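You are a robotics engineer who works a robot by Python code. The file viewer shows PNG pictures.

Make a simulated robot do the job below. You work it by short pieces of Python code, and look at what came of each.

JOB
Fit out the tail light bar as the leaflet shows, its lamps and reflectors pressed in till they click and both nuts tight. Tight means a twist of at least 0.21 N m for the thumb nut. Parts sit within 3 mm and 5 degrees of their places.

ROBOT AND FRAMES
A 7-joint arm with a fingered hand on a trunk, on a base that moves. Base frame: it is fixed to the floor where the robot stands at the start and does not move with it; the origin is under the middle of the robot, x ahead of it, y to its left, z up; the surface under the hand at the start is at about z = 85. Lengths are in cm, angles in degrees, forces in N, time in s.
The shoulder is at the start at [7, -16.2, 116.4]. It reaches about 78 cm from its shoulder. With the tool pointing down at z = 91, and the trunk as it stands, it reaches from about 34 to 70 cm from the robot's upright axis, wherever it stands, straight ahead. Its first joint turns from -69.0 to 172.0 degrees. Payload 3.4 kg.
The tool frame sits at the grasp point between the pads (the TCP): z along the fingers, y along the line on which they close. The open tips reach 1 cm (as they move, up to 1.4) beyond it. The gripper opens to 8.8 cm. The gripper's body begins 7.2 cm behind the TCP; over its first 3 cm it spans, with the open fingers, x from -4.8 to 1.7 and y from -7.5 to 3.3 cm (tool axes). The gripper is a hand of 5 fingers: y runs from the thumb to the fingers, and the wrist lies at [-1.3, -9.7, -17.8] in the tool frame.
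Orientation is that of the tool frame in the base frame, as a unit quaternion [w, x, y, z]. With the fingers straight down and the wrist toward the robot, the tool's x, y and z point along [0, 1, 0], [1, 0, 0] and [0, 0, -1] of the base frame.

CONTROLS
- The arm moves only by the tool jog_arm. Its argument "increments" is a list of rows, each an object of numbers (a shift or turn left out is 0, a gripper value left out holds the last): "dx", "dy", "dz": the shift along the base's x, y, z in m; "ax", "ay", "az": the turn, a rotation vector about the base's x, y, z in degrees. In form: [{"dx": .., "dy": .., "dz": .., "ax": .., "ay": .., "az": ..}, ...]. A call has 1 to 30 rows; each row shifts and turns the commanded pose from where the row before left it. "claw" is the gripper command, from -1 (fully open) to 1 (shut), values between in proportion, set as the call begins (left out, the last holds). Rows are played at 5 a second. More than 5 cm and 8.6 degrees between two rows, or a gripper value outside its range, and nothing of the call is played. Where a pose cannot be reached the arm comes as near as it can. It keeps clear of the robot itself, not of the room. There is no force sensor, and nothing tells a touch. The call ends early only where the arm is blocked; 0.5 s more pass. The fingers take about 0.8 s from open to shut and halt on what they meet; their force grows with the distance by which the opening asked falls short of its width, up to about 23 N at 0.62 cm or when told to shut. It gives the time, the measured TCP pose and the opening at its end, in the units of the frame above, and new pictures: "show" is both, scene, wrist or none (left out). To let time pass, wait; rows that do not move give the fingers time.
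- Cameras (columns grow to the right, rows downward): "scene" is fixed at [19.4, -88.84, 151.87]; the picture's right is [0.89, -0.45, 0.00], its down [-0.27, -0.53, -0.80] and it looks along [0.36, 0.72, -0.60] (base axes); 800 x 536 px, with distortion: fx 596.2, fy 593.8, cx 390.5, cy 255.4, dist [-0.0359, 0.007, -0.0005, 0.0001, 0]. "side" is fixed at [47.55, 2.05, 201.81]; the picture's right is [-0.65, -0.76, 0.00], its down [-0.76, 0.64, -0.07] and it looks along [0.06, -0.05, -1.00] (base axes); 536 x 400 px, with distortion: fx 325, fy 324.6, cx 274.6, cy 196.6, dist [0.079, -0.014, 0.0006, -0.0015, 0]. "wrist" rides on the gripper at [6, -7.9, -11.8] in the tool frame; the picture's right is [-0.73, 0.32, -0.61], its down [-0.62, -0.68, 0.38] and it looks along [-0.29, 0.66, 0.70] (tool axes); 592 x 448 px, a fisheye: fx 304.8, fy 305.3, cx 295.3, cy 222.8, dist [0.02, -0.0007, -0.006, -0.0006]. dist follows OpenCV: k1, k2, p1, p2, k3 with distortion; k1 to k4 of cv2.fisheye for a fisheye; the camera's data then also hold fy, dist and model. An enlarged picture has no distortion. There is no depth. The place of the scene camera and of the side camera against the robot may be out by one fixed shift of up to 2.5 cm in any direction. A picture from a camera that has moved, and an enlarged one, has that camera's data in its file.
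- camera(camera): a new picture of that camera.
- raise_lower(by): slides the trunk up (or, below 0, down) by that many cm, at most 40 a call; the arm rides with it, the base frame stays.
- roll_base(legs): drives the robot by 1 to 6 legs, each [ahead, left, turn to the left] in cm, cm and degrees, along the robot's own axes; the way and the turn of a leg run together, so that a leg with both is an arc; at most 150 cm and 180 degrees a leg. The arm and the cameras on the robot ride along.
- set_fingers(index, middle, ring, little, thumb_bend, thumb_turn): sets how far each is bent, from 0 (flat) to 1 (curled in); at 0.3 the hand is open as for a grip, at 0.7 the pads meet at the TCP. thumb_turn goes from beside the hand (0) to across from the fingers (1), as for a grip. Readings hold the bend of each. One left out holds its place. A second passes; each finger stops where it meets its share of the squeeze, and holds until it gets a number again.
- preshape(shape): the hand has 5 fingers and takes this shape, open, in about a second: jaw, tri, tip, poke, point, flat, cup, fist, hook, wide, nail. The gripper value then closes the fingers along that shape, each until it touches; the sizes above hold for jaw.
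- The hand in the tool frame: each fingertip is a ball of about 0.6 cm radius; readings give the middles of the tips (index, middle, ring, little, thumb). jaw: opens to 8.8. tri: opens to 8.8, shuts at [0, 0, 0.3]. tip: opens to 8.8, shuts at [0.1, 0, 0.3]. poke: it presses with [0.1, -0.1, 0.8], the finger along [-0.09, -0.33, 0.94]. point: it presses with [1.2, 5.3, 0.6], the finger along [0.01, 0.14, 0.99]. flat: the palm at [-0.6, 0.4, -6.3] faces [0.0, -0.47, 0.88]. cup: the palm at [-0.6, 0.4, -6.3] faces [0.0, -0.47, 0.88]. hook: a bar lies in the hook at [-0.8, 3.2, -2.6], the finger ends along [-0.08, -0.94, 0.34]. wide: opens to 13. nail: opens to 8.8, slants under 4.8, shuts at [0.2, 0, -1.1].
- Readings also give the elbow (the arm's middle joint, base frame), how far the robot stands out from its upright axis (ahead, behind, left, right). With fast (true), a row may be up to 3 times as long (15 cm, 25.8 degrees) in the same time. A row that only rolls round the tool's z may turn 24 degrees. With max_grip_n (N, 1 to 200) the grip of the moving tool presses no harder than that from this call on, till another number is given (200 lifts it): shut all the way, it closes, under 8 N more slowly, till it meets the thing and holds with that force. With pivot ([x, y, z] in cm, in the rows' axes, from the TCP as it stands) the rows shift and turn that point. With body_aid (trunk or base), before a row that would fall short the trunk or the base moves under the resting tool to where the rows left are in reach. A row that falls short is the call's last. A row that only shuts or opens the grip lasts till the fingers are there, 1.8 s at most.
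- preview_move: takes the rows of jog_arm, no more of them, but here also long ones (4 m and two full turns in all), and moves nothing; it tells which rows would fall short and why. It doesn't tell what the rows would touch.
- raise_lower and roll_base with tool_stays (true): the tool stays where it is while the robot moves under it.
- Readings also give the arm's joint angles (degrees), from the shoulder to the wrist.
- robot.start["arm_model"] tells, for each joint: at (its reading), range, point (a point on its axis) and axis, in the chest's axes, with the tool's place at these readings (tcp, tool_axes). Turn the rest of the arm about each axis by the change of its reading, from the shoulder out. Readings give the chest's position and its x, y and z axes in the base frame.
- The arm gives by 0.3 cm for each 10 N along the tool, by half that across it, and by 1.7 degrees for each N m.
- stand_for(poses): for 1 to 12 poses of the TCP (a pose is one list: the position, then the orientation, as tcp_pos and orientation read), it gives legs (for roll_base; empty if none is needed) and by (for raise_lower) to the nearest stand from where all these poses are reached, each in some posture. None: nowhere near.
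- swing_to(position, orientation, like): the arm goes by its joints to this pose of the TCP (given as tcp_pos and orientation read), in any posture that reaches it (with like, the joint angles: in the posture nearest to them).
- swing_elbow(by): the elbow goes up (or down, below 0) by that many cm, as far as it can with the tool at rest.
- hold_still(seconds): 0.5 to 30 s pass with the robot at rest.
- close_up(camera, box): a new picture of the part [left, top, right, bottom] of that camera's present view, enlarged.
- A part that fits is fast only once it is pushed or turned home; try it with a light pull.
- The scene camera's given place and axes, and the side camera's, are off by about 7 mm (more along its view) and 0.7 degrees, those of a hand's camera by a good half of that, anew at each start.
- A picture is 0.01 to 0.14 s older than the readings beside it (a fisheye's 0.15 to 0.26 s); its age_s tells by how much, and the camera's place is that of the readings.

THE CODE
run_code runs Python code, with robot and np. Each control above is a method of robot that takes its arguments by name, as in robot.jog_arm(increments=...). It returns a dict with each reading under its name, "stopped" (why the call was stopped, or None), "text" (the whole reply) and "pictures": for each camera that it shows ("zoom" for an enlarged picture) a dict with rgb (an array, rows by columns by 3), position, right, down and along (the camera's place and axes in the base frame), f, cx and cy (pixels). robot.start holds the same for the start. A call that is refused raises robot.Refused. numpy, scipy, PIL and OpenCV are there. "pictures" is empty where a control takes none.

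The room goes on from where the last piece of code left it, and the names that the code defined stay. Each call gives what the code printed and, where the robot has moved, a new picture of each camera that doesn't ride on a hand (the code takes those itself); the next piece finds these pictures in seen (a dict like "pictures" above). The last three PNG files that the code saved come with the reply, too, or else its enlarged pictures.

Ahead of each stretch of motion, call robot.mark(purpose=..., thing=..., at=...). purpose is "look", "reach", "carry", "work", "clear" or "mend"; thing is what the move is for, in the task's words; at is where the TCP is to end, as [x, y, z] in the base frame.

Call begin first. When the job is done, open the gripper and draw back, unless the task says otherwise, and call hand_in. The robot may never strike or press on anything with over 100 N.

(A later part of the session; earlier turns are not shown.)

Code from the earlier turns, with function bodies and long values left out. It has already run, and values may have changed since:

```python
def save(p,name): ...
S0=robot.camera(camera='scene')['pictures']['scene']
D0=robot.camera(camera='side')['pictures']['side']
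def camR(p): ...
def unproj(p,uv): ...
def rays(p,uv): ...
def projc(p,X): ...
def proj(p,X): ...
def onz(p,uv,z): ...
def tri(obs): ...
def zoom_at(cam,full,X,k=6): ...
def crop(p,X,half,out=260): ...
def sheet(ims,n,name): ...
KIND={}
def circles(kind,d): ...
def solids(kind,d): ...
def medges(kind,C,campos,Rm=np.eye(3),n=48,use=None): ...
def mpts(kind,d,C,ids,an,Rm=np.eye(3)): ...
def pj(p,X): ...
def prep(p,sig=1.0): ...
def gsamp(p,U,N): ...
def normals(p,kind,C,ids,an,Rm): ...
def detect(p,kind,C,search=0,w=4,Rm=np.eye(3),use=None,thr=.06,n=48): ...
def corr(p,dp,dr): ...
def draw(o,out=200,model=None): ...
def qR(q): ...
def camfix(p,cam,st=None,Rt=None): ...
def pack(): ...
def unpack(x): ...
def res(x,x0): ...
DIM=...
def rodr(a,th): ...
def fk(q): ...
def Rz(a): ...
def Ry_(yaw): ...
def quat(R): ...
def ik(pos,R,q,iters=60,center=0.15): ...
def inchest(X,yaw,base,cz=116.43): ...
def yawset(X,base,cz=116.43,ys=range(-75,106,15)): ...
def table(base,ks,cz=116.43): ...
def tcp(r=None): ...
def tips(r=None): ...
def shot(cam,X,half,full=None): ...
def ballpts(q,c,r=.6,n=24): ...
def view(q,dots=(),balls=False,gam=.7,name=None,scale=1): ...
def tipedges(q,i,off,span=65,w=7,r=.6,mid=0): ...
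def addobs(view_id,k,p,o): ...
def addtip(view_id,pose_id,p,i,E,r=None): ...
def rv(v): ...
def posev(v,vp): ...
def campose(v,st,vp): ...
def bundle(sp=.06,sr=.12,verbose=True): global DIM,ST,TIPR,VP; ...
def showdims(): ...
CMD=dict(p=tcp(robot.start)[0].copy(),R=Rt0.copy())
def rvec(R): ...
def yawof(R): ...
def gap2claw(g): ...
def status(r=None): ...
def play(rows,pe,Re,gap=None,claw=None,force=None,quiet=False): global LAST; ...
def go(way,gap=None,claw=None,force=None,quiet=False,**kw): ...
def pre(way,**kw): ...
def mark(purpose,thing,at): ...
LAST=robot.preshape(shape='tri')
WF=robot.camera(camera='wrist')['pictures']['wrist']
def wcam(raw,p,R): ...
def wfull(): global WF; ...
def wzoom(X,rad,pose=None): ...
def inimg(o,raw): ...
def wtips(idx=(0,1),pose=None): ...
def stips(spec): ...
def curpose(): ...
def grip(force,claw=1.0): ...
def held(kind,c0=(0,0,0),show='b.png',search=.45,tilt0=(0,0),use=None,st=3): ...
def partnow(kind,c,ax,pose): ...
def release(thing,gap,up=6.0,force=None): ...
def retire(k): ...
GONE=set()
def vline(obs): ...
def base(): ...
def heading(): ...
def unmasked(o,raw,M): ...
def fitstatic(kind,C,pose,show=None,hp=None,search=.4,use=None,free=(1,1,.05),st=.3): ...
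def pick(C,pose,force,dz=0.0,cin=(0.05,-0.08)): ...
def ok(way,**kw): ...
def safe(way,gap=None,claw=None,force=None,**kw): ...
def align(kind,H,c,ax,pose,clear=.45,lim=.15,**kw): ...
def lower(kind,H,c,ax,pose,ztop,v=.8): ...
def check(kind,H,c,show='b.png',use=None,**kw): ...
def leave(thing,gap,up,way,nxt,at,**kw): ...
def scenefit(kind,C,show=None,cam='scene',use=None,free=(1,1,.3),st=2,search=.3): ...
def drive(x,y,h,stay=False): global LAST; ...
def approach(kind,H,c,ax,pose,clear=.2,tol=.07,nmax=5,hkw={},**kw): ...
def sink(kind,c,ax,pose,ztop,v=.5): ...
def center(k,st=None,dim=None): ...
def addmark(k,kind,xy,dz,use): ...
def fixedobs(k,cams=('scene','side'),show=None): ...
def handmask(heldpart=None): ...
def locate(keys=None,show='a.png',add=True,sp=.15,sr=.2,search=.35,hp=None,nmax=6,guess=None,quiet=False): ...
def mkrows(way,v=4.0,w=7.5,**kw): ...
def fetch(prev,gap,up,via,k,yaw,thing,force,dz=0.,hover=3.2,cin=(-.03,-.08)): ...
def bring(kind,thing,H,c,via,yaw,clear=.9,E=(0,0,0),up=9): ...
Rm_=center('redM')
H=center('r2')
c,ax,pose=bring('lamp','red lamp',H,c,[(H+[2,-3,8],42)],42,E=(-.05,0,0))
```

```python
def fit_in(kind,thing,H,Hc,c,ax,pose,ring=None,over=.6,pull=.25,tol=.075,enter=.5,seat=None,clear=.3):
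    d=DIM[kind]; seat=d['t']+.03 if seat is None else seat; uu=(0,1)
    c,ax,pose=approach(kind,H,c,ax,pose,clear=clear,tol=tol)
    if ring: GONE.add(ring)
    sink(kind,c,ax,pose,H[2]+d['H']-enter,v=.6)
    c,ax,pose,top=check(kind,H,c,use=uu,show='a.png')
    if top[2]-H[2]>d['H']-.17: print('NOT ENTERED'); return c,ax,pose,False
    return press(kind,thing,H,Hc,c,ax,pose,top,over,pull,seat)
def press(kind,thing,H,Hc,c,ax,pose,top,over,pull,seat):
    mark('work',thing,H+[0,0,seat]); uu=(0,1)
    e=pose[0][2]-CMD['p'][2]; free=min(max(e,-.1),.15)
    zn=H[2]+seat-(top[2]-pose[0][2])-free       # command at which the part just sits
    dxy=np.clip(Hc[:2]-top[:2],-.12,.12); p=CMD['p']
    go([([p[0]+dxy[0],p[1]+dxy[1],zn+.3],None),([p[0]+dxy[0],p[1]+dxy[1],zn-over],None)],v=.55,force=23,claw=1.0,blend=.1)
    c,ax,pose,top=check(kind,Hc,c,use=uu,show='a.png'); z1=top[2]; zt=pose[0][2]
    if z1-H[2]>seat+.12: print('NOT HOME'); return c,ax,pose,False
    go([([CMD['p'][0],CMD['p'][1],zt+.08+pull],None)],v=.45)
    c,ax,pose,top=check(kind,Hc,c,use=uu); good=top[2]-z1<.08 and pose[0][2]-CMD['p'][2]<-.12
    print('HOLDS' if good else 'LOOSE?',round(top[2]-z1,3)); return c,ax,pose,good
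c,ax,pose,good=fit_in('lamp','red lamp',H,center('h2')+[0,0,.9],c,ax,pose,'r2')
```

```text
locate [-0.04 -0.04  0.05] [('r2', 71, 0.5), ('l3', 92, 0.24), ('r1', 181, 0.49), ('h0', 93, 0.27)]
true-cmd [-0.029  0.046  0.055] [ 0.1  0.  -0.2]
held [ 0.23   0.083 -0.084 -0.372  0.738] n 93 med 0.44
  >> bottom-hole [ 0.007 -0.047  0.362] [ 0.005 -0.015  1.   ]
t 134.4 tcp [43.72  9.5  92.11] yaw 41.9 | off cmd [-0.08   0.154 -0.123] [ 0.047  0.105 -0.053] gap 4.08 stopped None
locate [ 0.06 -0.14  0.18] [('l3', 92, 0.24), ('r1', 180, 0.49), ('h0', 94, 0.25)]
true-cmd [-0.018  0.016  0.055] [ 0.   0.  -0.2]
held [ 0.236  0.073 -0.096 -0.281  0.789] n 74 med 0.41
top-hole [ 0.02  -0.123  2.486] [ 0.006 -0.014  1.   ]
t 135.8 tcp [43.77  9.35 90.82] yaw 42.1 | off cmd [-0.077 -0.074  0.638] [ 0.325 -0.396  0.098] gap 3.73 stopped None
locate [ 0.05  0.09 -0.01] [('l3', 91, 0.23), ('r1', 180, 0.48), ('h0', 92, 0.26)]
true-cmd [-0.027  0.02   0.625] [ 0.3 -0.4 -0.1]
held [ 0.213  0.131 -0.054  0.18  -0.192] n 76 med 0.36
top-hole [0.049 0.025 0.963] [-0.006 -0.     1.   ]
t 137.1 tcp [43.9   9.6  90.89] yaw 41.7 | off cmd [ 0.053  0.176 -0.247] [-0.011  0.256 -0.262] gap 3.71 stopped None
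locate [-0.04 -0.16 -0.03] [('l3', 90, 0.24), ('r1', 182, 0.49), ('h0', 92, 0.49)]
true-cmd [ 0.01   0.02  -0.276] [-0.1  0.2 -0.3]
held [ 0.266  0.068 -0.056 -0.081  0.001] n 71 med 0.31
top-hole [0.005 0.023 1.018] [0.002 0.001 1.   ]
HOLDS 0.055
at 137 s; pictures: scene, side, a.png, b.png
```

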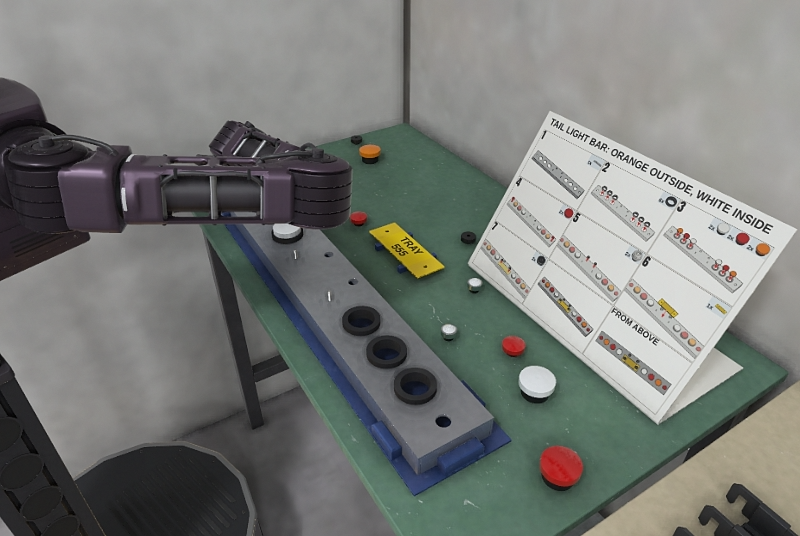

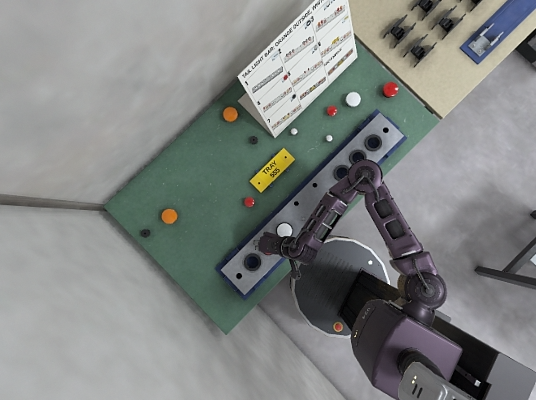

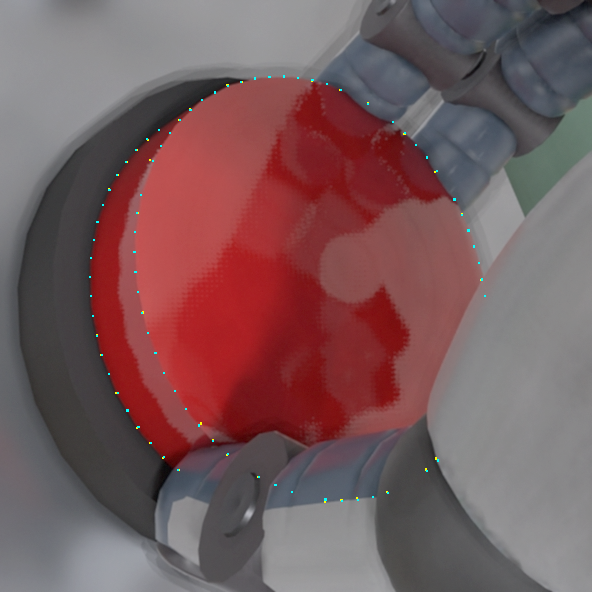

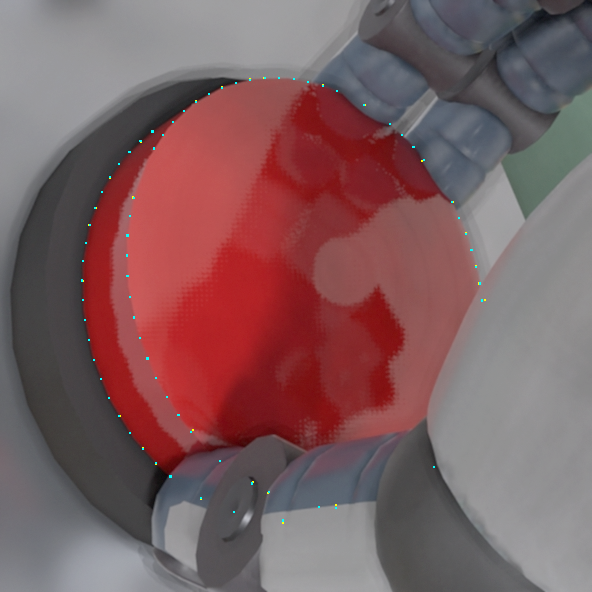

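```python
addmark('l2','lamp',center('h2'),1.92,(0,1))
Wr=center('whiteR')
c,ax=fetch('red lamp',6.6,5.5,[([56,-22,97],20),(Wr+[-2,4,8],0)],'whiteR',-3,'white lamp',15,dz=.08)
H=center('r4')
c,ax,pose=bring('lamp','white lamp',H,c,[(H+[2,-2.5,8],25)],25,E=(-.05,0.05,0))
```

```text
t 142.9 tcp [ 63.73 -46.42  91.16] yaw -2.9 | off cmd [ 0.128 -0.024 -0.043] [-0.083 -0.079  0.083] gap 6.55 stopped None
locate [-0.09  0.08  0.07] [('whiteR', 88, 0.25), ('reflR', 92, 0.27)]
true-cmd [0.036 0.054 0.027] [-0.  -0.1  0.1]
fit lamp [ 63.605 -46.391  88.002   0.033   0.059] d [ 0.003  0.005 -0.001] n 105 med 0.27
t 145.6 tcp [ 63.76 -46.39  87.97] yaw -3.1 | off cmd [ 0.11   0.029 -0.084] [-0.245 -0.075 -0.079] gap 4.39 stopped None
[[0.79, 2.9, 0.31], [-0.67, 2.74, 0.23], [-2.03, -0.57, -4.81], [-3.2, -0.65, -5.23], [-0.04, -2.78, 0.24]]
held [-0.015 -0.092 -0.036 -0.16   0.134] n 97 med 0.35
t 148.7 tcp [ 46.56 -25.65  93.72] yaw 24.7 | off cmd [ 0.046  0.013 -0.016] [-0.255  0.027 -0.25 ] gap 4.1 stopped None
locate [-0.05  0.03  0.05] [('r4', 80, 0.49), ('r5', 165, 0.26), ('sR', 92, 0.27), ('sL', 87, 0.26), ('nutR', 182, 0.24), ('reflL', 126, 0.49)]
true-cmd [0.001 0.039 0.038] [-0.3  0.  -0.3]
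held [ 0.029  0.035 -0.068 -0.235  1.455] n 90 med 0.34
[80.3, 107.9, -94.5, 127.0, 69.4, -42.6, 23.7]
bottom-hole [0.125 0.139 0.97 ] [ 0.008 -0.019  1.   ]
at 149 s; pictures: scene, side, a.png, b.png
```

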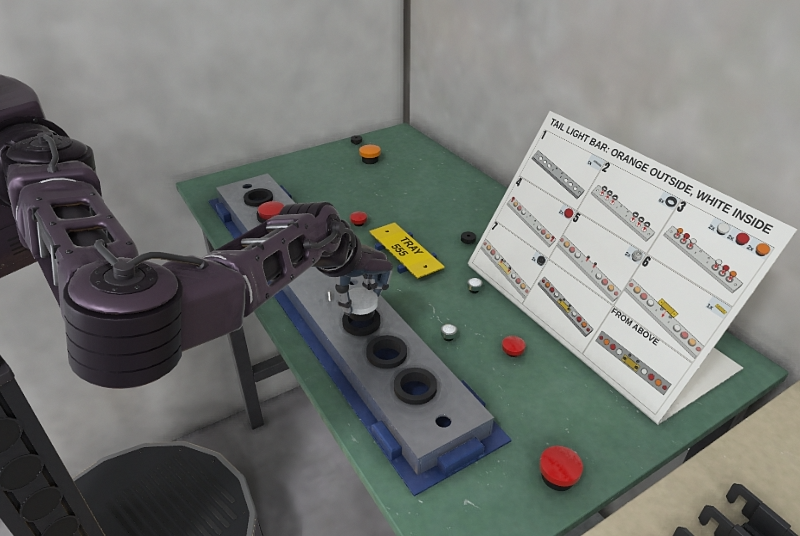

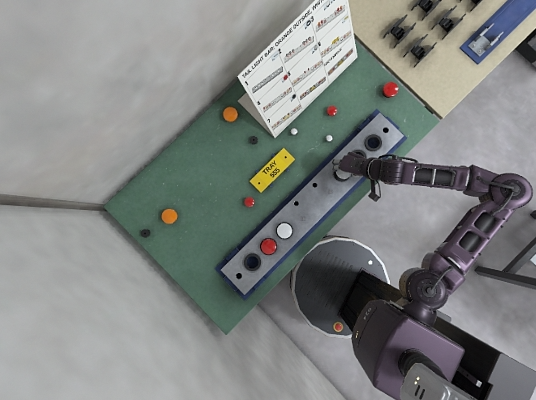

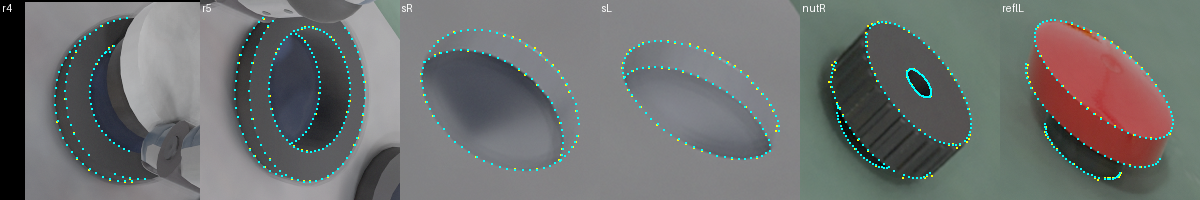

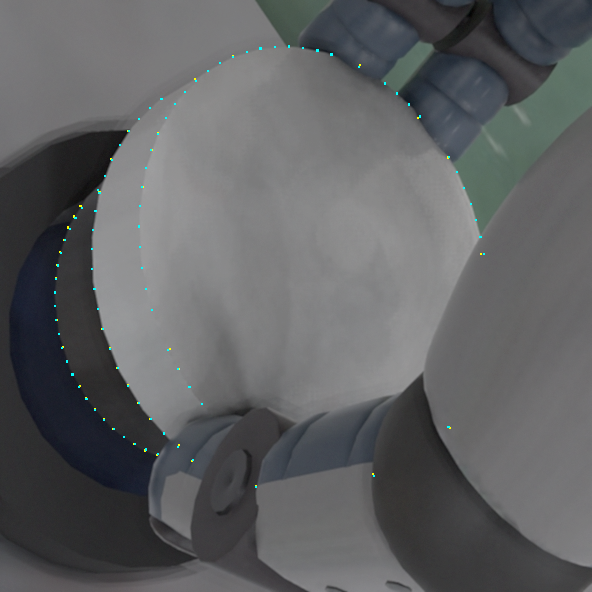

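```python
c,ax,pose,good=fit_in('lamp','white lamp',H,center('h4')+[0,0,.9],c,ax,pose,'r4')
```

```text
locate [ 0.02 -0.06  0.04] [('r4', 72, 0.49), ('r5', 153, 0.26), ('sR', 94, 0.29), ('sL', 88, 0.3), ('nutR', 184, 0.25)]
true-cmd [-0.068  0.017  0.086] [-0.3  0.1 -0.2]
held [ 0.068  0.049 -0.023 -0.425  1.133] n 94 med 0.45
  >> bottom-hole [-0.057  0.009  0.303] [ 0.002 -0.015  1.   ]
t 151.4 tcp [ 46.35 -25.81  92.37] yaw 24.7 | off cmd [-0.039 -0.008  0.107] [-0.352  0.088 -0.25 ] gap 4.12 stopped None
locate [ 0.04 -0.01 -0.04] [('r5', 154, 0.26), ('sR', 90, 0.26), ('sL', 86, 0.26), ('nutR', 181, 0.25)]
true-cmd [ 0.001 -0.016  0.071] [-0.3  0.1 -0.3]
held [ 0.044  0.033 -0.053 -0.103  0.965] n 67 med 0.27
top-hole [ 0.015 -0.099  2.488] [ 0.007 -0.01   1.   ]
t 152.8 tcp [ 46.33 -25.71  90.78] yaw 24.8 | off cmd [-0.002  0.037  0.57 ] [-0.343 -0.325 -0.25 ] gap 3.75 stopped None
locate [ 0.01 -0.06  0.03] [('r5', 158, 0.25), ('sR', 90, 0.3), ('sL', 90, 0.25), ('nutR', 189, 0.25)]
true-cmd [ 0.007 -0.027  0.597] [-0.3 -0.2 -0.3]
held [ 0.056  0.039 -0.129  0.034  0.364] n 66 med 0.24
top-hole [0.005 0.002 1.038] [-0.    -0.001  1.   ]
t 154.1 tcp [ 46.31 -25.76  91.08] yaw 24.9 | off cmd [-0.022 -0.013 -0.057] [-0.448  0.15  -0.092] gap 3.69 stopped None
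locate [ 0.01 -0.   -0.19] [('r5', 155, 0.26), ('sR', 92, 0.25), ('sL', 88, 0.25), ('nutR', 188, 0.25)]
true-cmd [-0.009 -0.015 -0.248] [-0.3  0.1 -0.1]
held [ 0.038  0.048 -0.047 -0.015  0.296] n 73 med 0.26
top-hole [0.006 0.001 1.037] [0.004 0.001 1.   ]
HOLDS -0.001
at 154 s; pictures: scene, side, a.png, b.png
```

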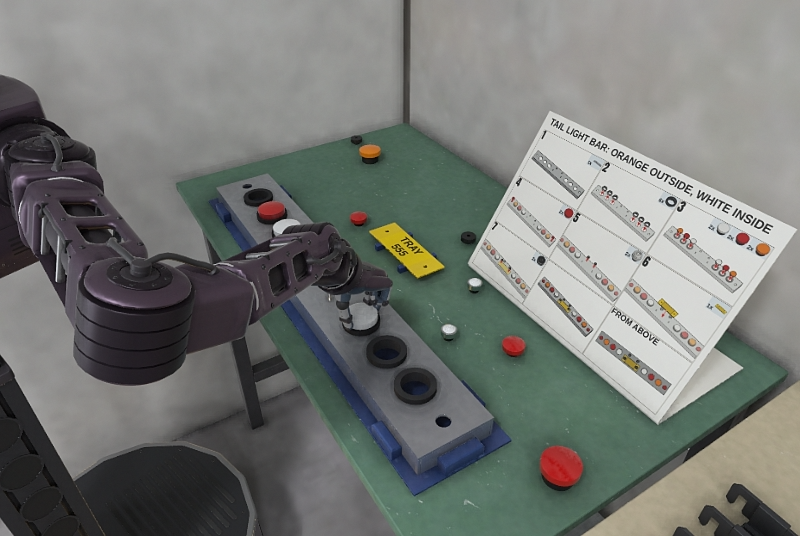

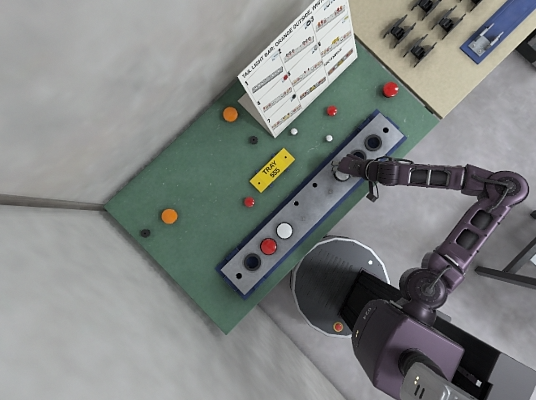

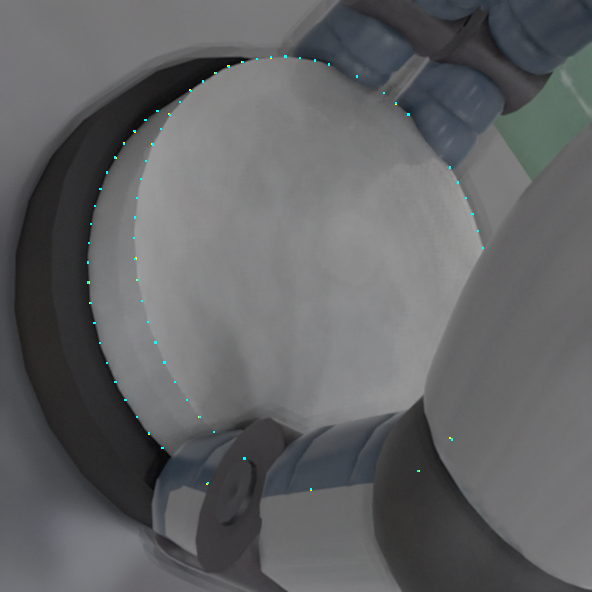

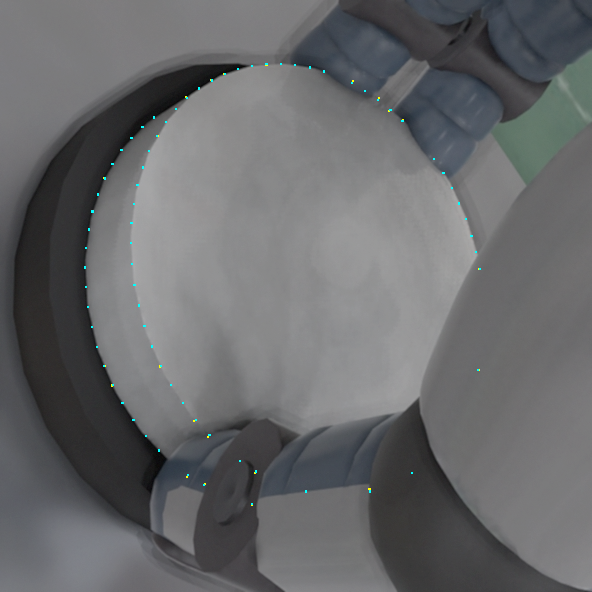

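```python
addmark('l4','lamp',center('h4'),1.92,(0,1))
Rr=center('redR')
c,ax=fetch('white lamp',6.6,5.5,[(Rr+[-2,4,8],-22)],'redR',-28,'red lamp',15,dz=.08)
H=center('r5')
c,ax,pose=bring('lamp','red lamp',H,c,[(H+[1.5,-3,8],10)],12,E=(0,0.05,0))
```

```text
t 158.8 tcp [ 57.83 -58.72  91.13] yaw -27.8 | off cmd [ 0.089 -0.193 -0.073] [-0.118  0.197  0.163] gap 6.69 stopped None
locate [-0.15  0.15  0.01] [('redR', 90, 0.26)]
true-cmd [-0.06  -0.041 -0.065] [-0.1  0.1  0.2]
fit lamp [ 57.739 -58.525  88.008   0.004   0.037] d [-0.002  0.001  0.005] n 104 med 0.28
t 162.2 tcp [ 57.79 -58.48  88.11] yaw -28.3 | off cmd [-0.094  0.015 -0.043] [ 0.137  0.216 -0.308] gap 4.74 stopped None
[[0.69, 2.79, 0.43], [-0.77, 2.95, 0.23], [-2.0, -0.66, -4.6], [-3.02, -0.72, -5.23], [-0.04, -3.23, 0.21]]
held [-0.097 -0.125  0.131 -0.111  0.266] n 89 med 0.36
t 165.8 tcp [ 46.96 -33.07  93.82] yaw 11.6 | off cmd [ 0.008  0.127 -0.083] [-0.161 -0.017 -0.393] gap 4.02 stopped None
locate [-0.1  -0.01  0.12] [('r5', 75, 0.49), ('l4', 90, 0.25), ('r6', 115, 0.26), ('h7', 92, 0.5), ('sR', 90, 0.49), ('sL', 88, 0.26)]
true-cmd [-0.096  0.116  0.037] [-0.2 -0.2 -0.3]
held [-0.123 -0.067  0.162 -0.31   1.329] n 101 med 0.49
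[85.4, 114.2, -97.3, 120.2, 71.8, -44.1, 22.7]
bottom-hole [-0.023  0.114  0.906] [-0.003 -0.02   1.   ]
at 166 s; pictures: scene, side, a.png, b.png
```

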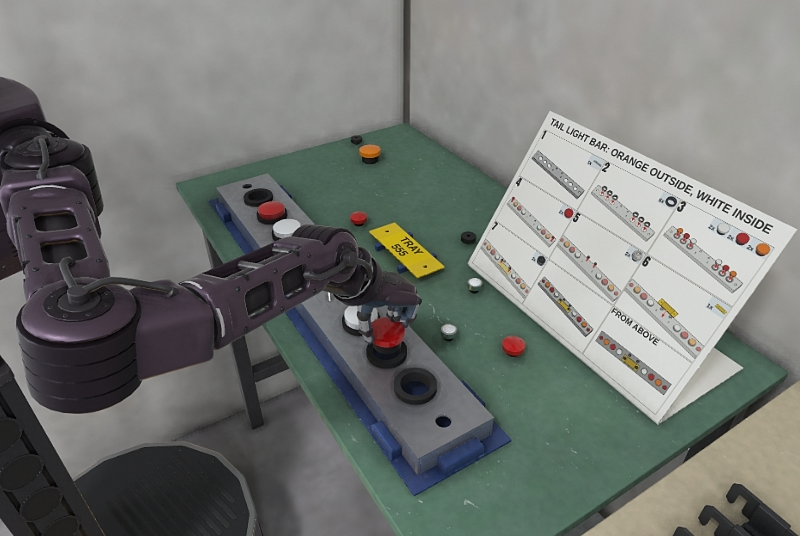

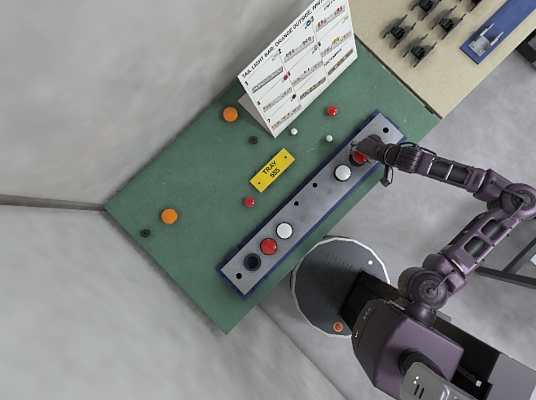

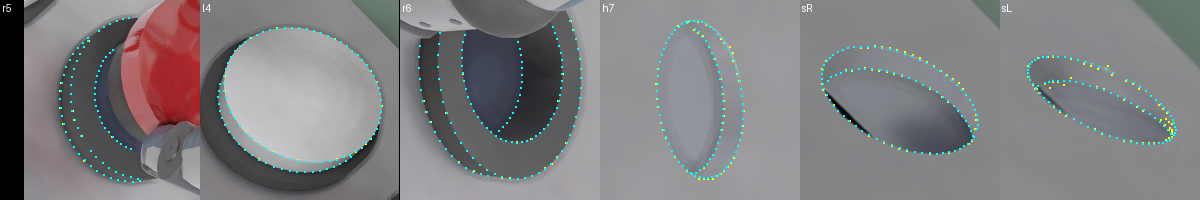

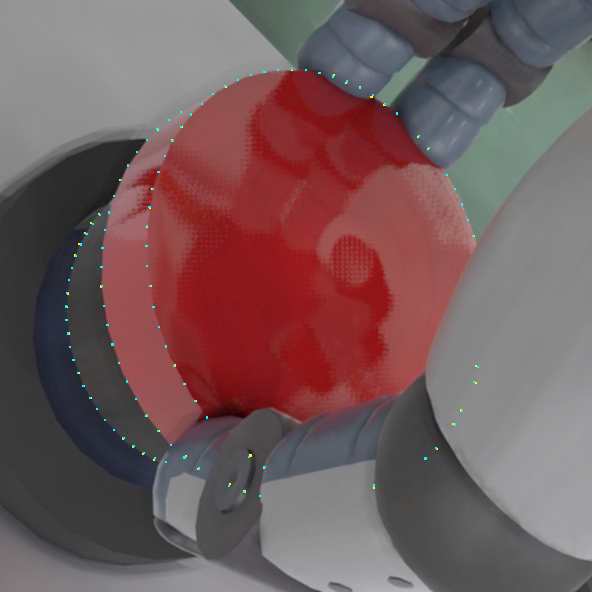

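```python
c,ax,pose,good=fit_in('lamp','red lamp',H,center('h5')+[0,0,.9],c,ax,pose,'r5')
```

```text
locate [ 0.09 -0.03  0.01] [('r5', 78, 0.5), ('l4', 91, 0.25), ('r6', 116, 0.25), ('h7', 92, 0.26), ('sR', 89, 0.25), ('sL', 86, 0.25)]
true-cmd [0.082 0.023 0.015] [-0.2 -0.2 -0.3]
held [-0.121 -0.073  0.15  -0.359  1.373] n 97 med 0.48
  >> bottom-hole [ 0.174 -0.088  0.292] [-0.005 -0.022  1.   ]
locate [ 0.05 -0.15 -0.07] [('r5', 70, 0.5), ('l4', 90, 0.26), ('r6', 118, 0.25), ('h7', 91, 0.5), ('sR', 89, 0.26), ('sL', 85, 0.25)]
true-cmd [ 0.078  0.02  -0.072] [-0.2 -0.2 -0.3]
held [-0.122 -0.072  0.15  -0.337  1.385] n 99 med 0.46
  >> bottom-hole [-0.004 -0.006  0.204] [-0.004 -0.021  1.   ]
t 169.3 tcp [ 46.98 -33.21  92.57] yaw 11.6 | off cmd [ 0.18   0.013 -0.024] [-0.161 -0.017 -0.393] gap 4.06 stopped None
locate [-0.14 -0.04  0.07] [('l4', 90, 0.25), ('r6', 115, 0.25), ('h7', 91, 0.5), ('sR', 90, 0.74), ('sL', 88, 0.26), ('nutR', 185, 0.24)]
true-cmd [ 0.041 -0.024  0.042] [-0.2 -0.1 -0.3]
held [-0.121 -0.053  0.21  -0.29   3.432] n 72 med 0.42
top-hole [-0.035 -0.109  2.528] [ 0.006 -0.057  0.998]
t 170.7 tcp [ 46.82 -33.13  91.  ] yaw 11.9 | off cmd [-0.062 -0.027  0.499] [-0.127 -0.339 -0.071] gap 3.76 stopped None
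locate [0.15 0.1  0.04] [('l4', 89, 0.23), ('r6', 128, 0.25), ('h7', 91, 0.48), ('sR', 87, 0.77), ('nutR', 188, 0.25)]
true-cmd [0.092 0.073 0.543] [-0.2 -0.2 -0.3]
held [-0.171 -0.08   0.088  0.111  0.607] n 60 med 0.32
top-hole [ 0.035 -0.034  1.059] [ 0.    -0.006  1.   ]
t 171.6 tcp [ 46.99 -32.99  91.19] yaw 11.9 | off cmd [ 0.108  0.113 -0.184] [-0.178  0.144 -0.143] gap 3.7 stopped None
locate [-0.04 -0.04 -0.15] [('l4', 89, 0.25), ('r6', 126, 0.37), ('h7', 91, 0.49), ('sR', 87, 0.74), ('nutR', 187, 0.25)]
true-cmd [ 0.066  0.069 -0.333] [-0.2  0.  -0.2]
held [-0.131 -0.102  0.076  0.213  0.336] n 66 med 0.27
top-hole [-0.021 -0.003  1.067] [ 0.005 -0.001  1.   ]
HOLDS 0.008
at 172 s; pictures: scene, side, a.png, b.png
```

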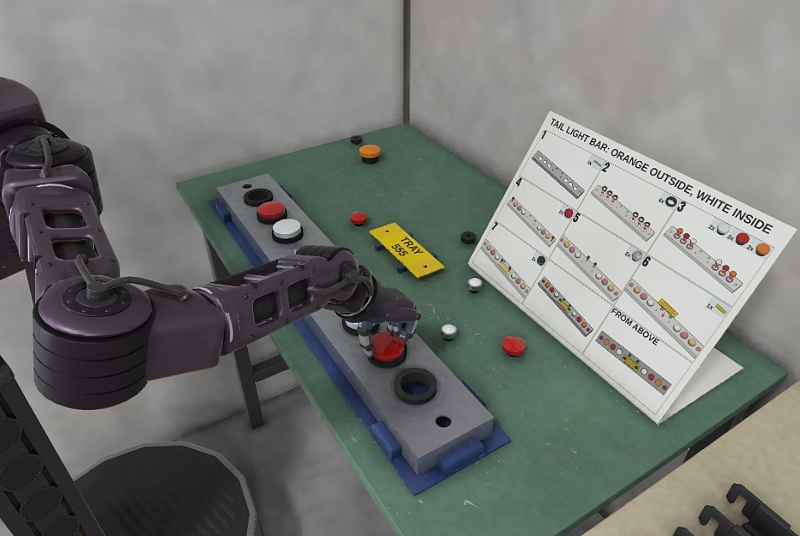

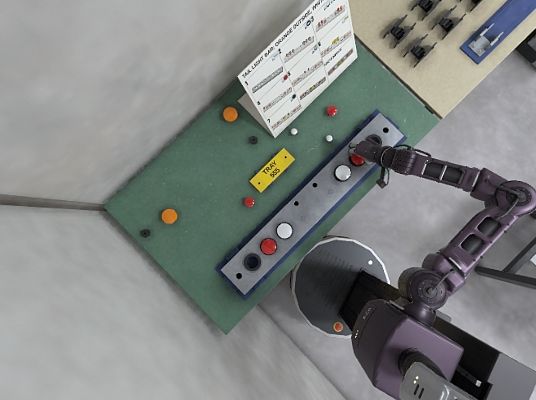

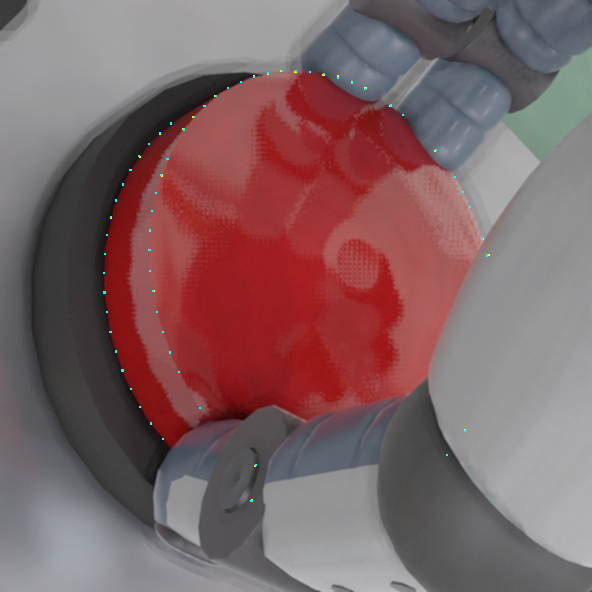

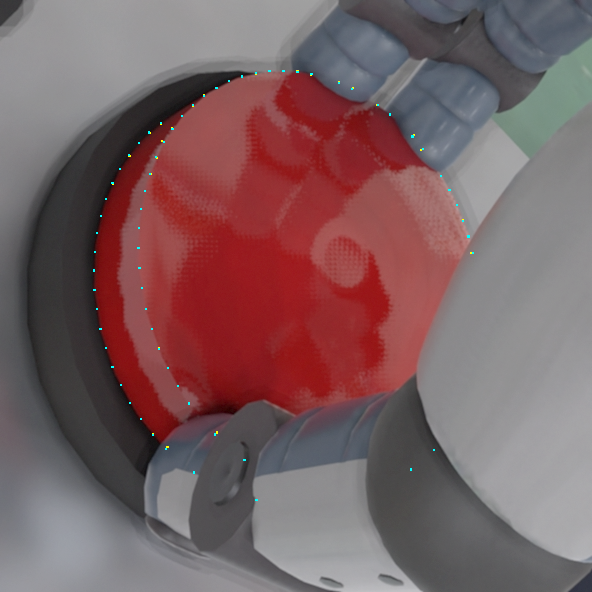

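```python
addmark('l5','lamp',center('h5'),1.92,(0,1))
release('red lamp',6.6,5.5)
Or=center('orangeR'); mark('reach','orange lamp',Or)
drive(14,7,15)
Sc=camfix(S0,'scene'); Dc=camfix(D0,'side')
LTL=tri([(Sc,(550,111)),(Dc,(237,76))])[0]; LBL=tri([(Sc,(469,264)),(Dc,(275,138))])[0]; print(LTL,LBL,Or)
safe([([68,-8,97],-5),(Or+[-4,6,6.5],-20),(Or+[0,.1,3.0],-20)])
print(LAST['joint angles'],LAST['elbow'])
pose=locate(); a=fitstatic('lamp',Or,pose); save(WF,'b.png')
view(shot('side',Or+[-4,-3,10],14),name='c.png')
```

```text
t 174.4 tcp [ 46.85 -33.16  96.8 ] yaw 11.6 | off cmd [-0.032 -0.057 -0.074] [-0.233 -0.106 -0.393] gap 6.57 stopped None
base [13.45  6.96 14.9 ] 15.129987126690736 None
t 176.2 tcp [ 57.29 -28.88  96.86] yaw 5.6 | off cmd [0. 0. 0.] [-0.239 -0.093 -0.   ] gap 6.57 stopped None
[ 86.466 -15.629 111.438] [ 71.547 -16.896  85.436] [87.657 -9.924 88.003]
t 180.3 tcp [87.47 -9.75 91.11] yaw -19.7 | off cmd [-0.187  0.074  0.107] [-0.357  0.31   0.303] gap 6.57 stopped None
[82.4, 40.2, -91.5, 53.0, 57.6, -59.1, 58.7] [53.9, -17.06, 113.23]
locate [ 0.08  0.01 -0.12] [('orangeR', 90, 0.25)]
true-cmd [-0.11   0.085 -0.017] [-0.4  0.3  0.3]
fit lamp [87.643 -9.913 88.035 -0.01   0.033] d [-0.014  0.011  0.032] n 101 med 0.26
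at 180 s; pictures: scene, side, a.png, b.png, c.png
```

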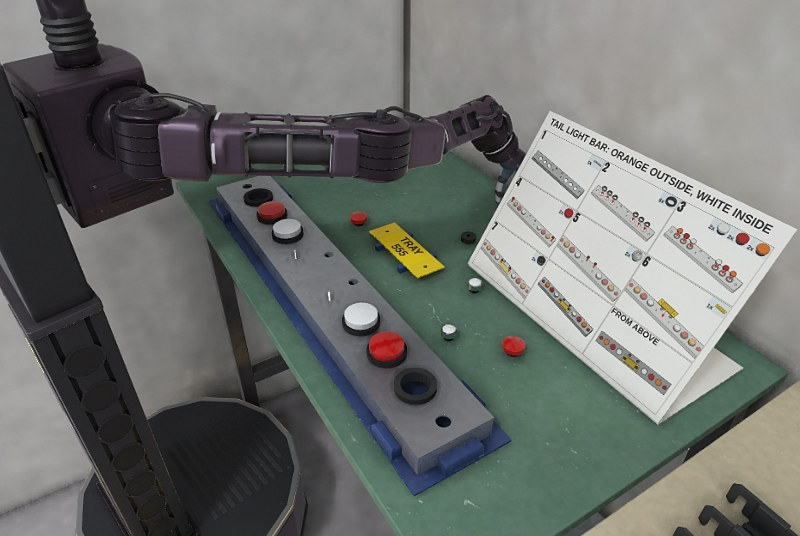

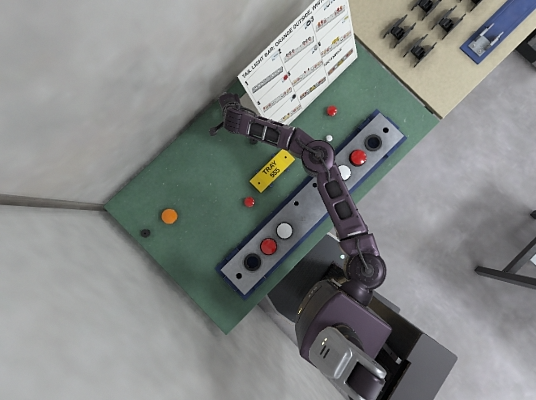

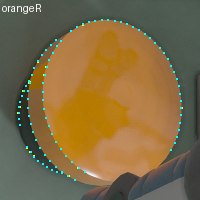

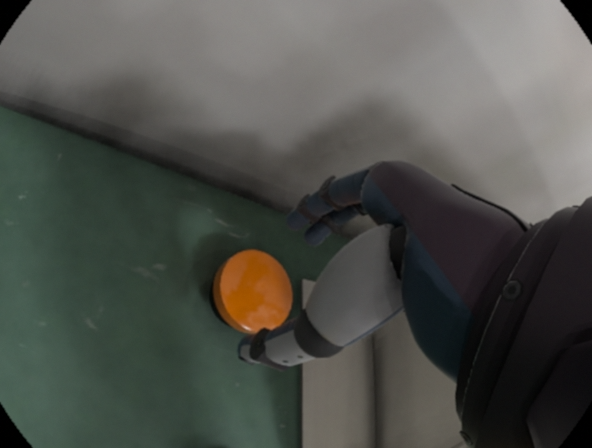

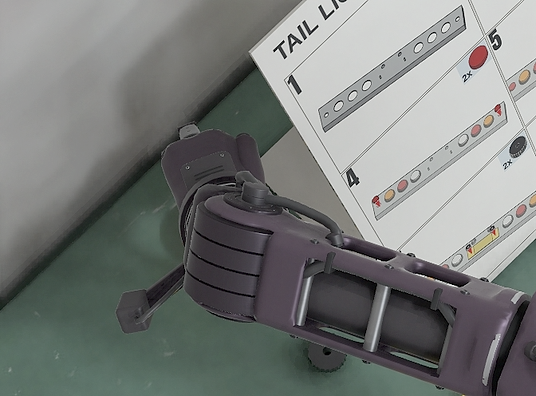

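```python
pick(a,pose,15,dz=-.02); retire('orangeR')
c,ax=held('lamp',(0.0,-.1,0.0),show=None)
H=center('r6')
c,ax,pose=bring('lamp','orange lamp',H,c,[(Or+[-6,5,7.5],-20),([66,-10,97],0),(H+[2,1,8],20)],20,E=(-.1,0,0.05),up=4)
```

```text
t 182.9 tcp [ 87.6  -10.15  87.96] yaw -19.7 | off cmd [-0.211 -0.077 -0.072] [-0.357  0.31   0.303] gap 4.33 stopped None
[[0.72, 2.97, 0.31], [-0.63, 2.76, 0.27], [-2.05, -0.62, -4.93], [-2.97, -0.71, -5.41], [-0.03, -2.71, 0.22]]
held [ 0.238 -0.056  0.005 -0.244  0.319] n 102 med 0.27
t 187.9 tcp [ 47.51 -40.93  93.64] yaw 19.7 | off cmd [-0.11  -0.006 -0.087] [-0.103 -0.347 -0.303] gap 4.03 stopped None
locate [-0.18  0.02  0.03] [('r6', 76, 0.5), ('h7', 70, 0.5), ('l5', 91, 0.47), ('l4', 93, 0.26), ('reflR', 54, 0.44), ('sR', 88, 0.28)]
true-cmd [-0.294  0.013 -0.053] [-0.1 -0.3 -0.3]
held [ 0.267  0.094  0.036 -0.122  0.017] n 104 med 0.44
[98.7, 130.7, -100.8, 100.0, 107.5, -57.1, -42.5]
bottom-hole [-0.041  0.087  0.765] [-0.007  0.001  1.   ]
at 188 s; pictures: scene, side, a.png, b.png
```

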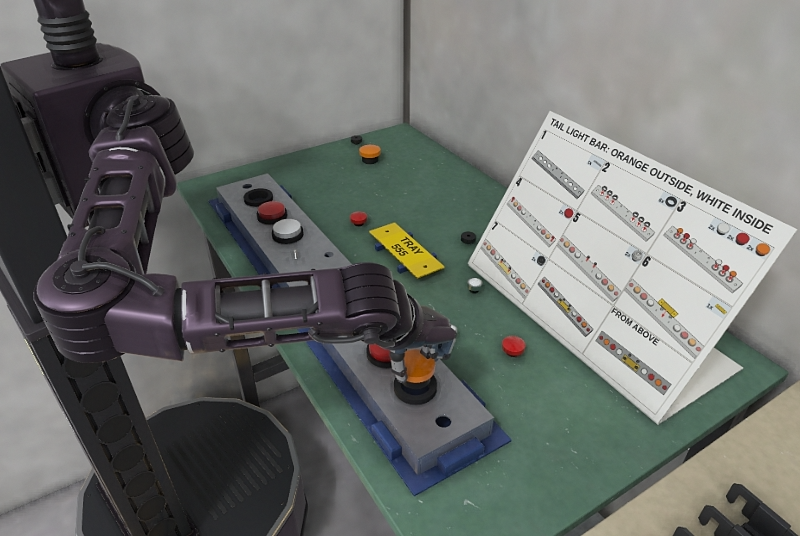

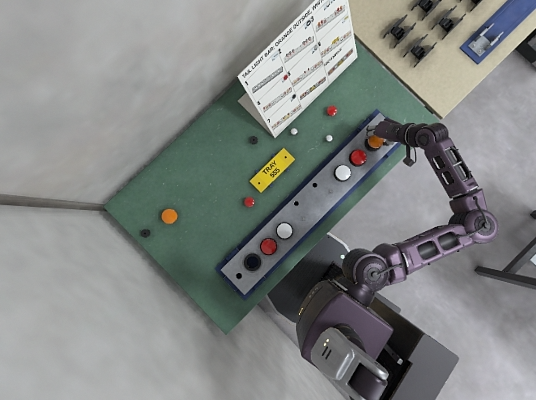

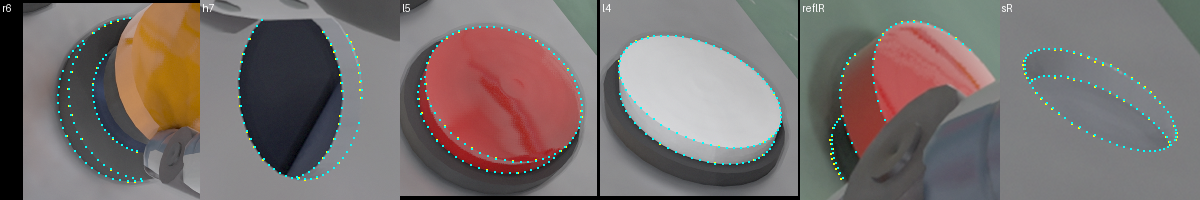

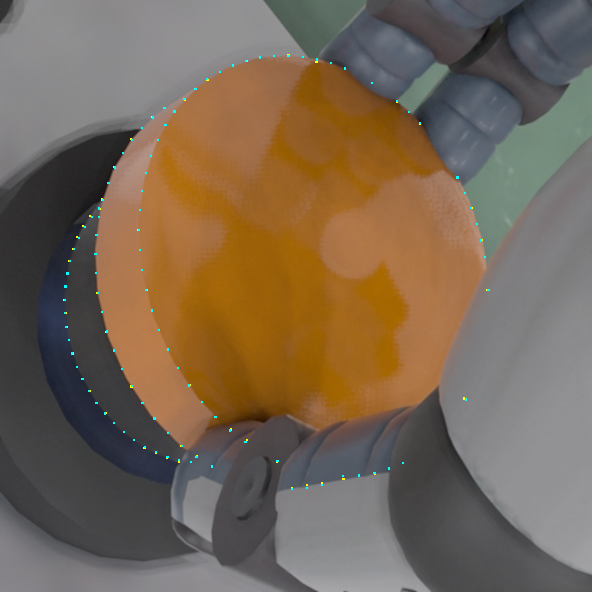

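```python
c,ax,pose,good=fit_in('lamp','orange lamp',H,center('h6')+[0,0,.9],c,ax,pose,'r6')
```

```text
locate [-0.09  0.05  0.19] [('r6', 70, 0.49), ('h7', 77, 0.52), ('l5', 91, 0.52), ('l4', 93, 0.26), ('reflR', 55, 0.46), ('sR', 88, 0.49)]
true-cmd [-0.159  0.133  0.108] [-0.1 -0.3 -0.3]
held [ 0.285  0.093  0.042 -0.089  0.689] n 103 med 0.47
  >> bottom-hole [0.115 0.169 0.456] [-0.003 -0.01   1.   ]
locate [ 0.07  0.1  -0.05] [('r6', 69, 0.48), ('h7', 69, 0.73), ('l5', 91, 0.49), ('l4', 93, 0.25), ('reflR', 57, 0.29), ('sR', 90, 0.49)]
true-cmd [-0.07   0.195 -0.042] [-0.2 -0.3 -0.2]
held [0.297 0.079 0.008 0.709 1.762] n 100 med 0.48
  >> bottom-hole [0.014 0.106 0.184] [ 0.017 -0.022  1.   ]
locate [ 0.01 -0.01 -0.08] [('r6', 72, 0.49), ('h7', 64, 0.51), ('l5', 91, 0.26), ('l4', 93, 0.25), ('reflR', 61, 0.49), ('sR', 88, 0.5)]
true-cmd [-0.125  0.117 -0.154] [-0.1 -0.3 -0.2]
held [0.288 0.089 0.013 0.812 1.882] n 101 med 0.47
  >> bottom-hole [-0.049 -0.079  0.184] [ 0.019 -0.024  1.   ]
locate [ 0.07 -0.13 -0.21] [('r6', 76, 0.26), ('h7', 63, 0.49), ('l5', 91, 0.49), ('l4', 93, 0.25), ('reflR', 62, 0.26), ('sR', 89, 0.51)]
true-cmd [-0.163  0.013 -0.185] [-0.1 -0.3 -0.3]
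held [0.288 0.088 0.009 0.804 1.82 ] n 102 med 0.48
  >> bottom-hole [-0.038 -0.107  0.272] [ 0.019 -0.023  1.   ]
locate [-0.01 -0.02  0.01] [('r6', 70, 0.25), ('h7', 72, 0.63), ('l5', 91, 0.5), ('l4', 93, 0.24), ('reflR', 59, 0.51), ('sR', 89, 0.5)]
true-cmd [-0.129  0.057 -0.112] [-0.2 -0.3 -0.3]
held [0.286 0.096 0.021 0.713 1.883] n 99 med 0.48
  >> bottom-hole [0.045 0.049 0.334] [ 0.018 -0.024  1.   ]
t 192.6 tcp [ 47.4  -41.01  92.46] yaw 19.7 | off cmd [-0.219  0.091 -0.045] [-0.169 -0.441 -0.303] gap 3.91 stopped None
locate [ 0.08 -0.01  0.22] [('h7', 64, 0.63), ('l5', 90, 0.5), ('l4', 93, 0.25), ('reflR', 55, 0.25), ('sR', 89, 0.5)]
true-cmd [-0.143  0.085  0.17 ] [-0.1 -0.3 -0.2]
held [ 0.298  0.043 -0.063  1.311  2.396] n 77 med 0.43
top-hole [ 0.03  -0.001  2.839] [ 0.03  -0.029  0.999]
NOT ENTERED
at 193 s; pictures: scene, side, a.png
```

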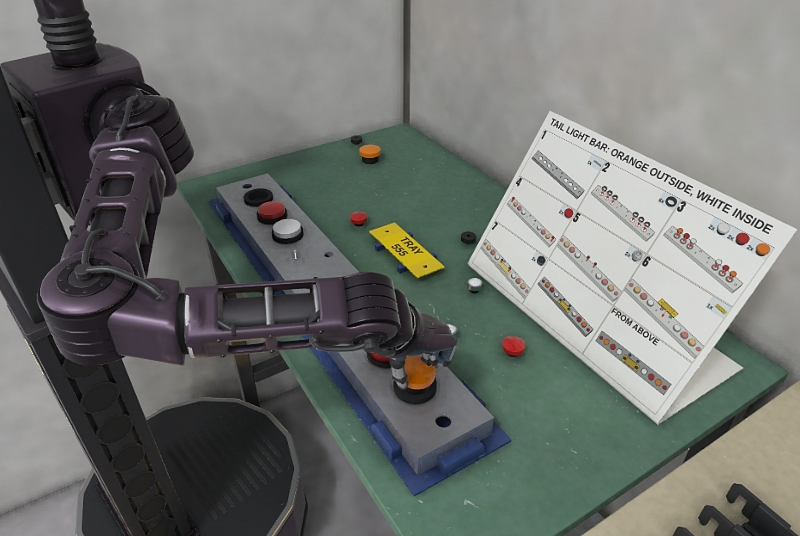

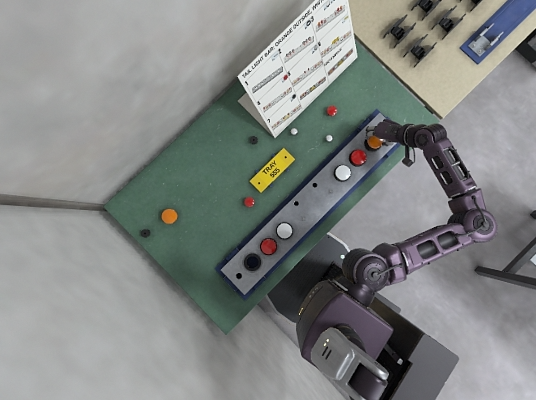

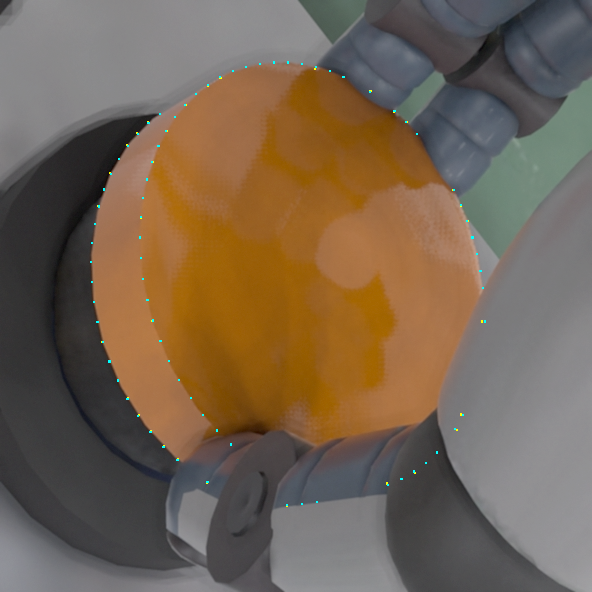

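```python
x=scenefit('lamp',pose[0]+pose[1]@c,'a.png',use=(0,1),free=(.1,.1,.1),st=3,search=.15)
q=shot('scene',H+[0,0,.5],3.3); view(q,name='b.png',gam=.45)
top,bot,a=partnow('lamp',c,ax,pose); print(bot-H,a)
raw=wzoom(H+pose[1]@[1.2,-1.2,0],2.2,pose); q=wcam(raw,*pose); ids,an=medges('ring',H,q['position'],use=(0,3)); view(q,[pj(q,mpts('ring',DIM['ring'],H,ids,an))],name='c.png',gam=.45)
```

```text
scene lamp [ 47.441 -40.814  92.673   3.024   2.138] d [ 0.025 -0.093 -0.064] med 0.28
[-0.06   0.086 -0.132] [ 0.03  -0.029  0.999]
at 193 s; pictures: a.png, b.png, c.png
```

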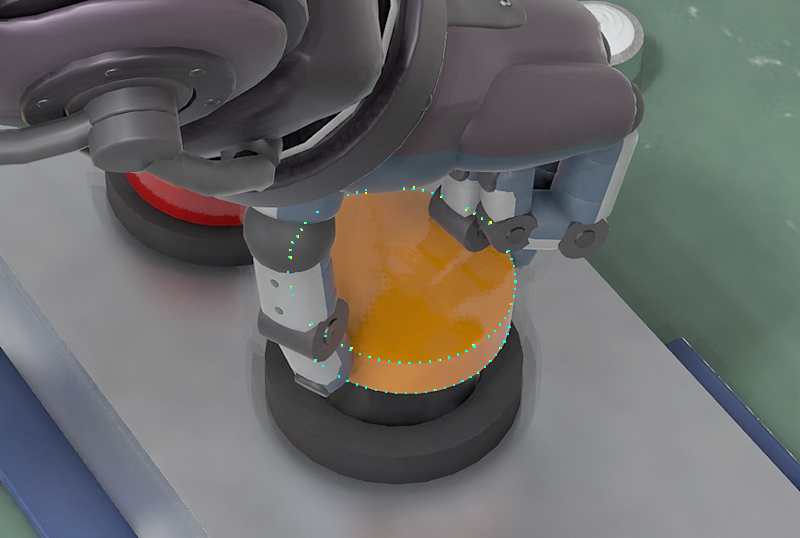

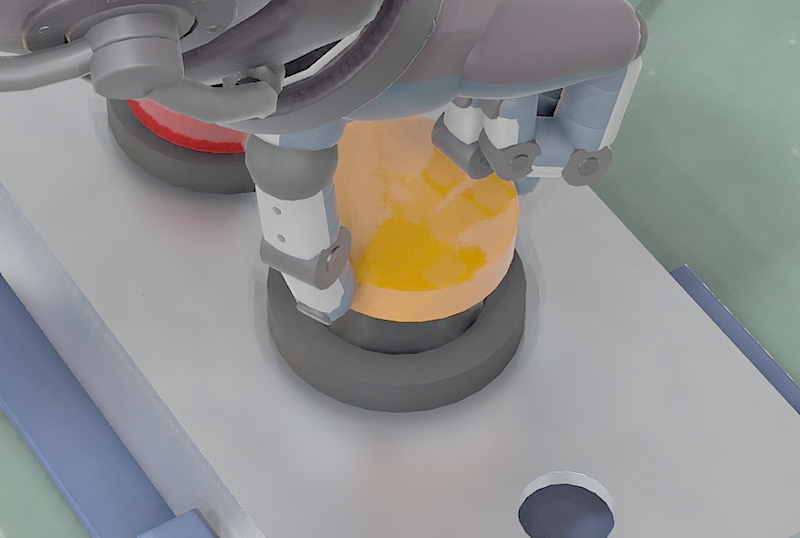

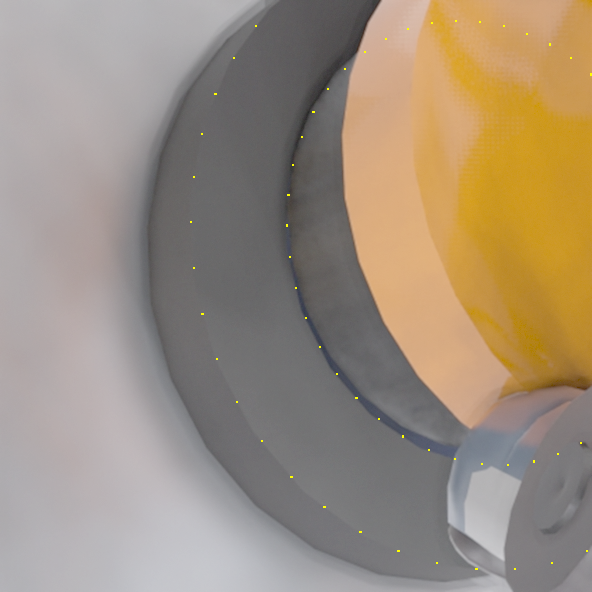

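```python
mark('mend','orange lamp',H+[0,0,1]); p=CMD['p']
go([(p+[0,0,.18],None),(p+[.05,-.2,.18],None),(p+[.05,-.2,-.2],None)],v=.15,blend=.03)
c,ax,pose,top=check('lamp',H,c,use=(0,1),show='a.png')
```

```text
t 194.2 tcp [ 47.53 -41.26  92.41] yaw 19.7 | off cmd [-0.139  0.041  0.105] [-0.103 -0.347 -0.303] gap 3.92 stopped None
locate [ 0.05  0.06 -0.07] [('h7', 62, 0.51), ('l5', 90, 0.51), ('l4', 93, 0.23), ('reflR', 55, 0.48), ('sR', 88, 0.5)]
true-cmd [-0.088  0.101  0.032] [-0.1 -0.3 -0.2]
held [ 0.276  0.088 -0.     1.036  2.915] n 79 med 0.28
top-hole [ 0.185 -0.19   2.439] [ 0.029 -0.04   0.999]
at 194 s; pictures: scene, side, a.png
```

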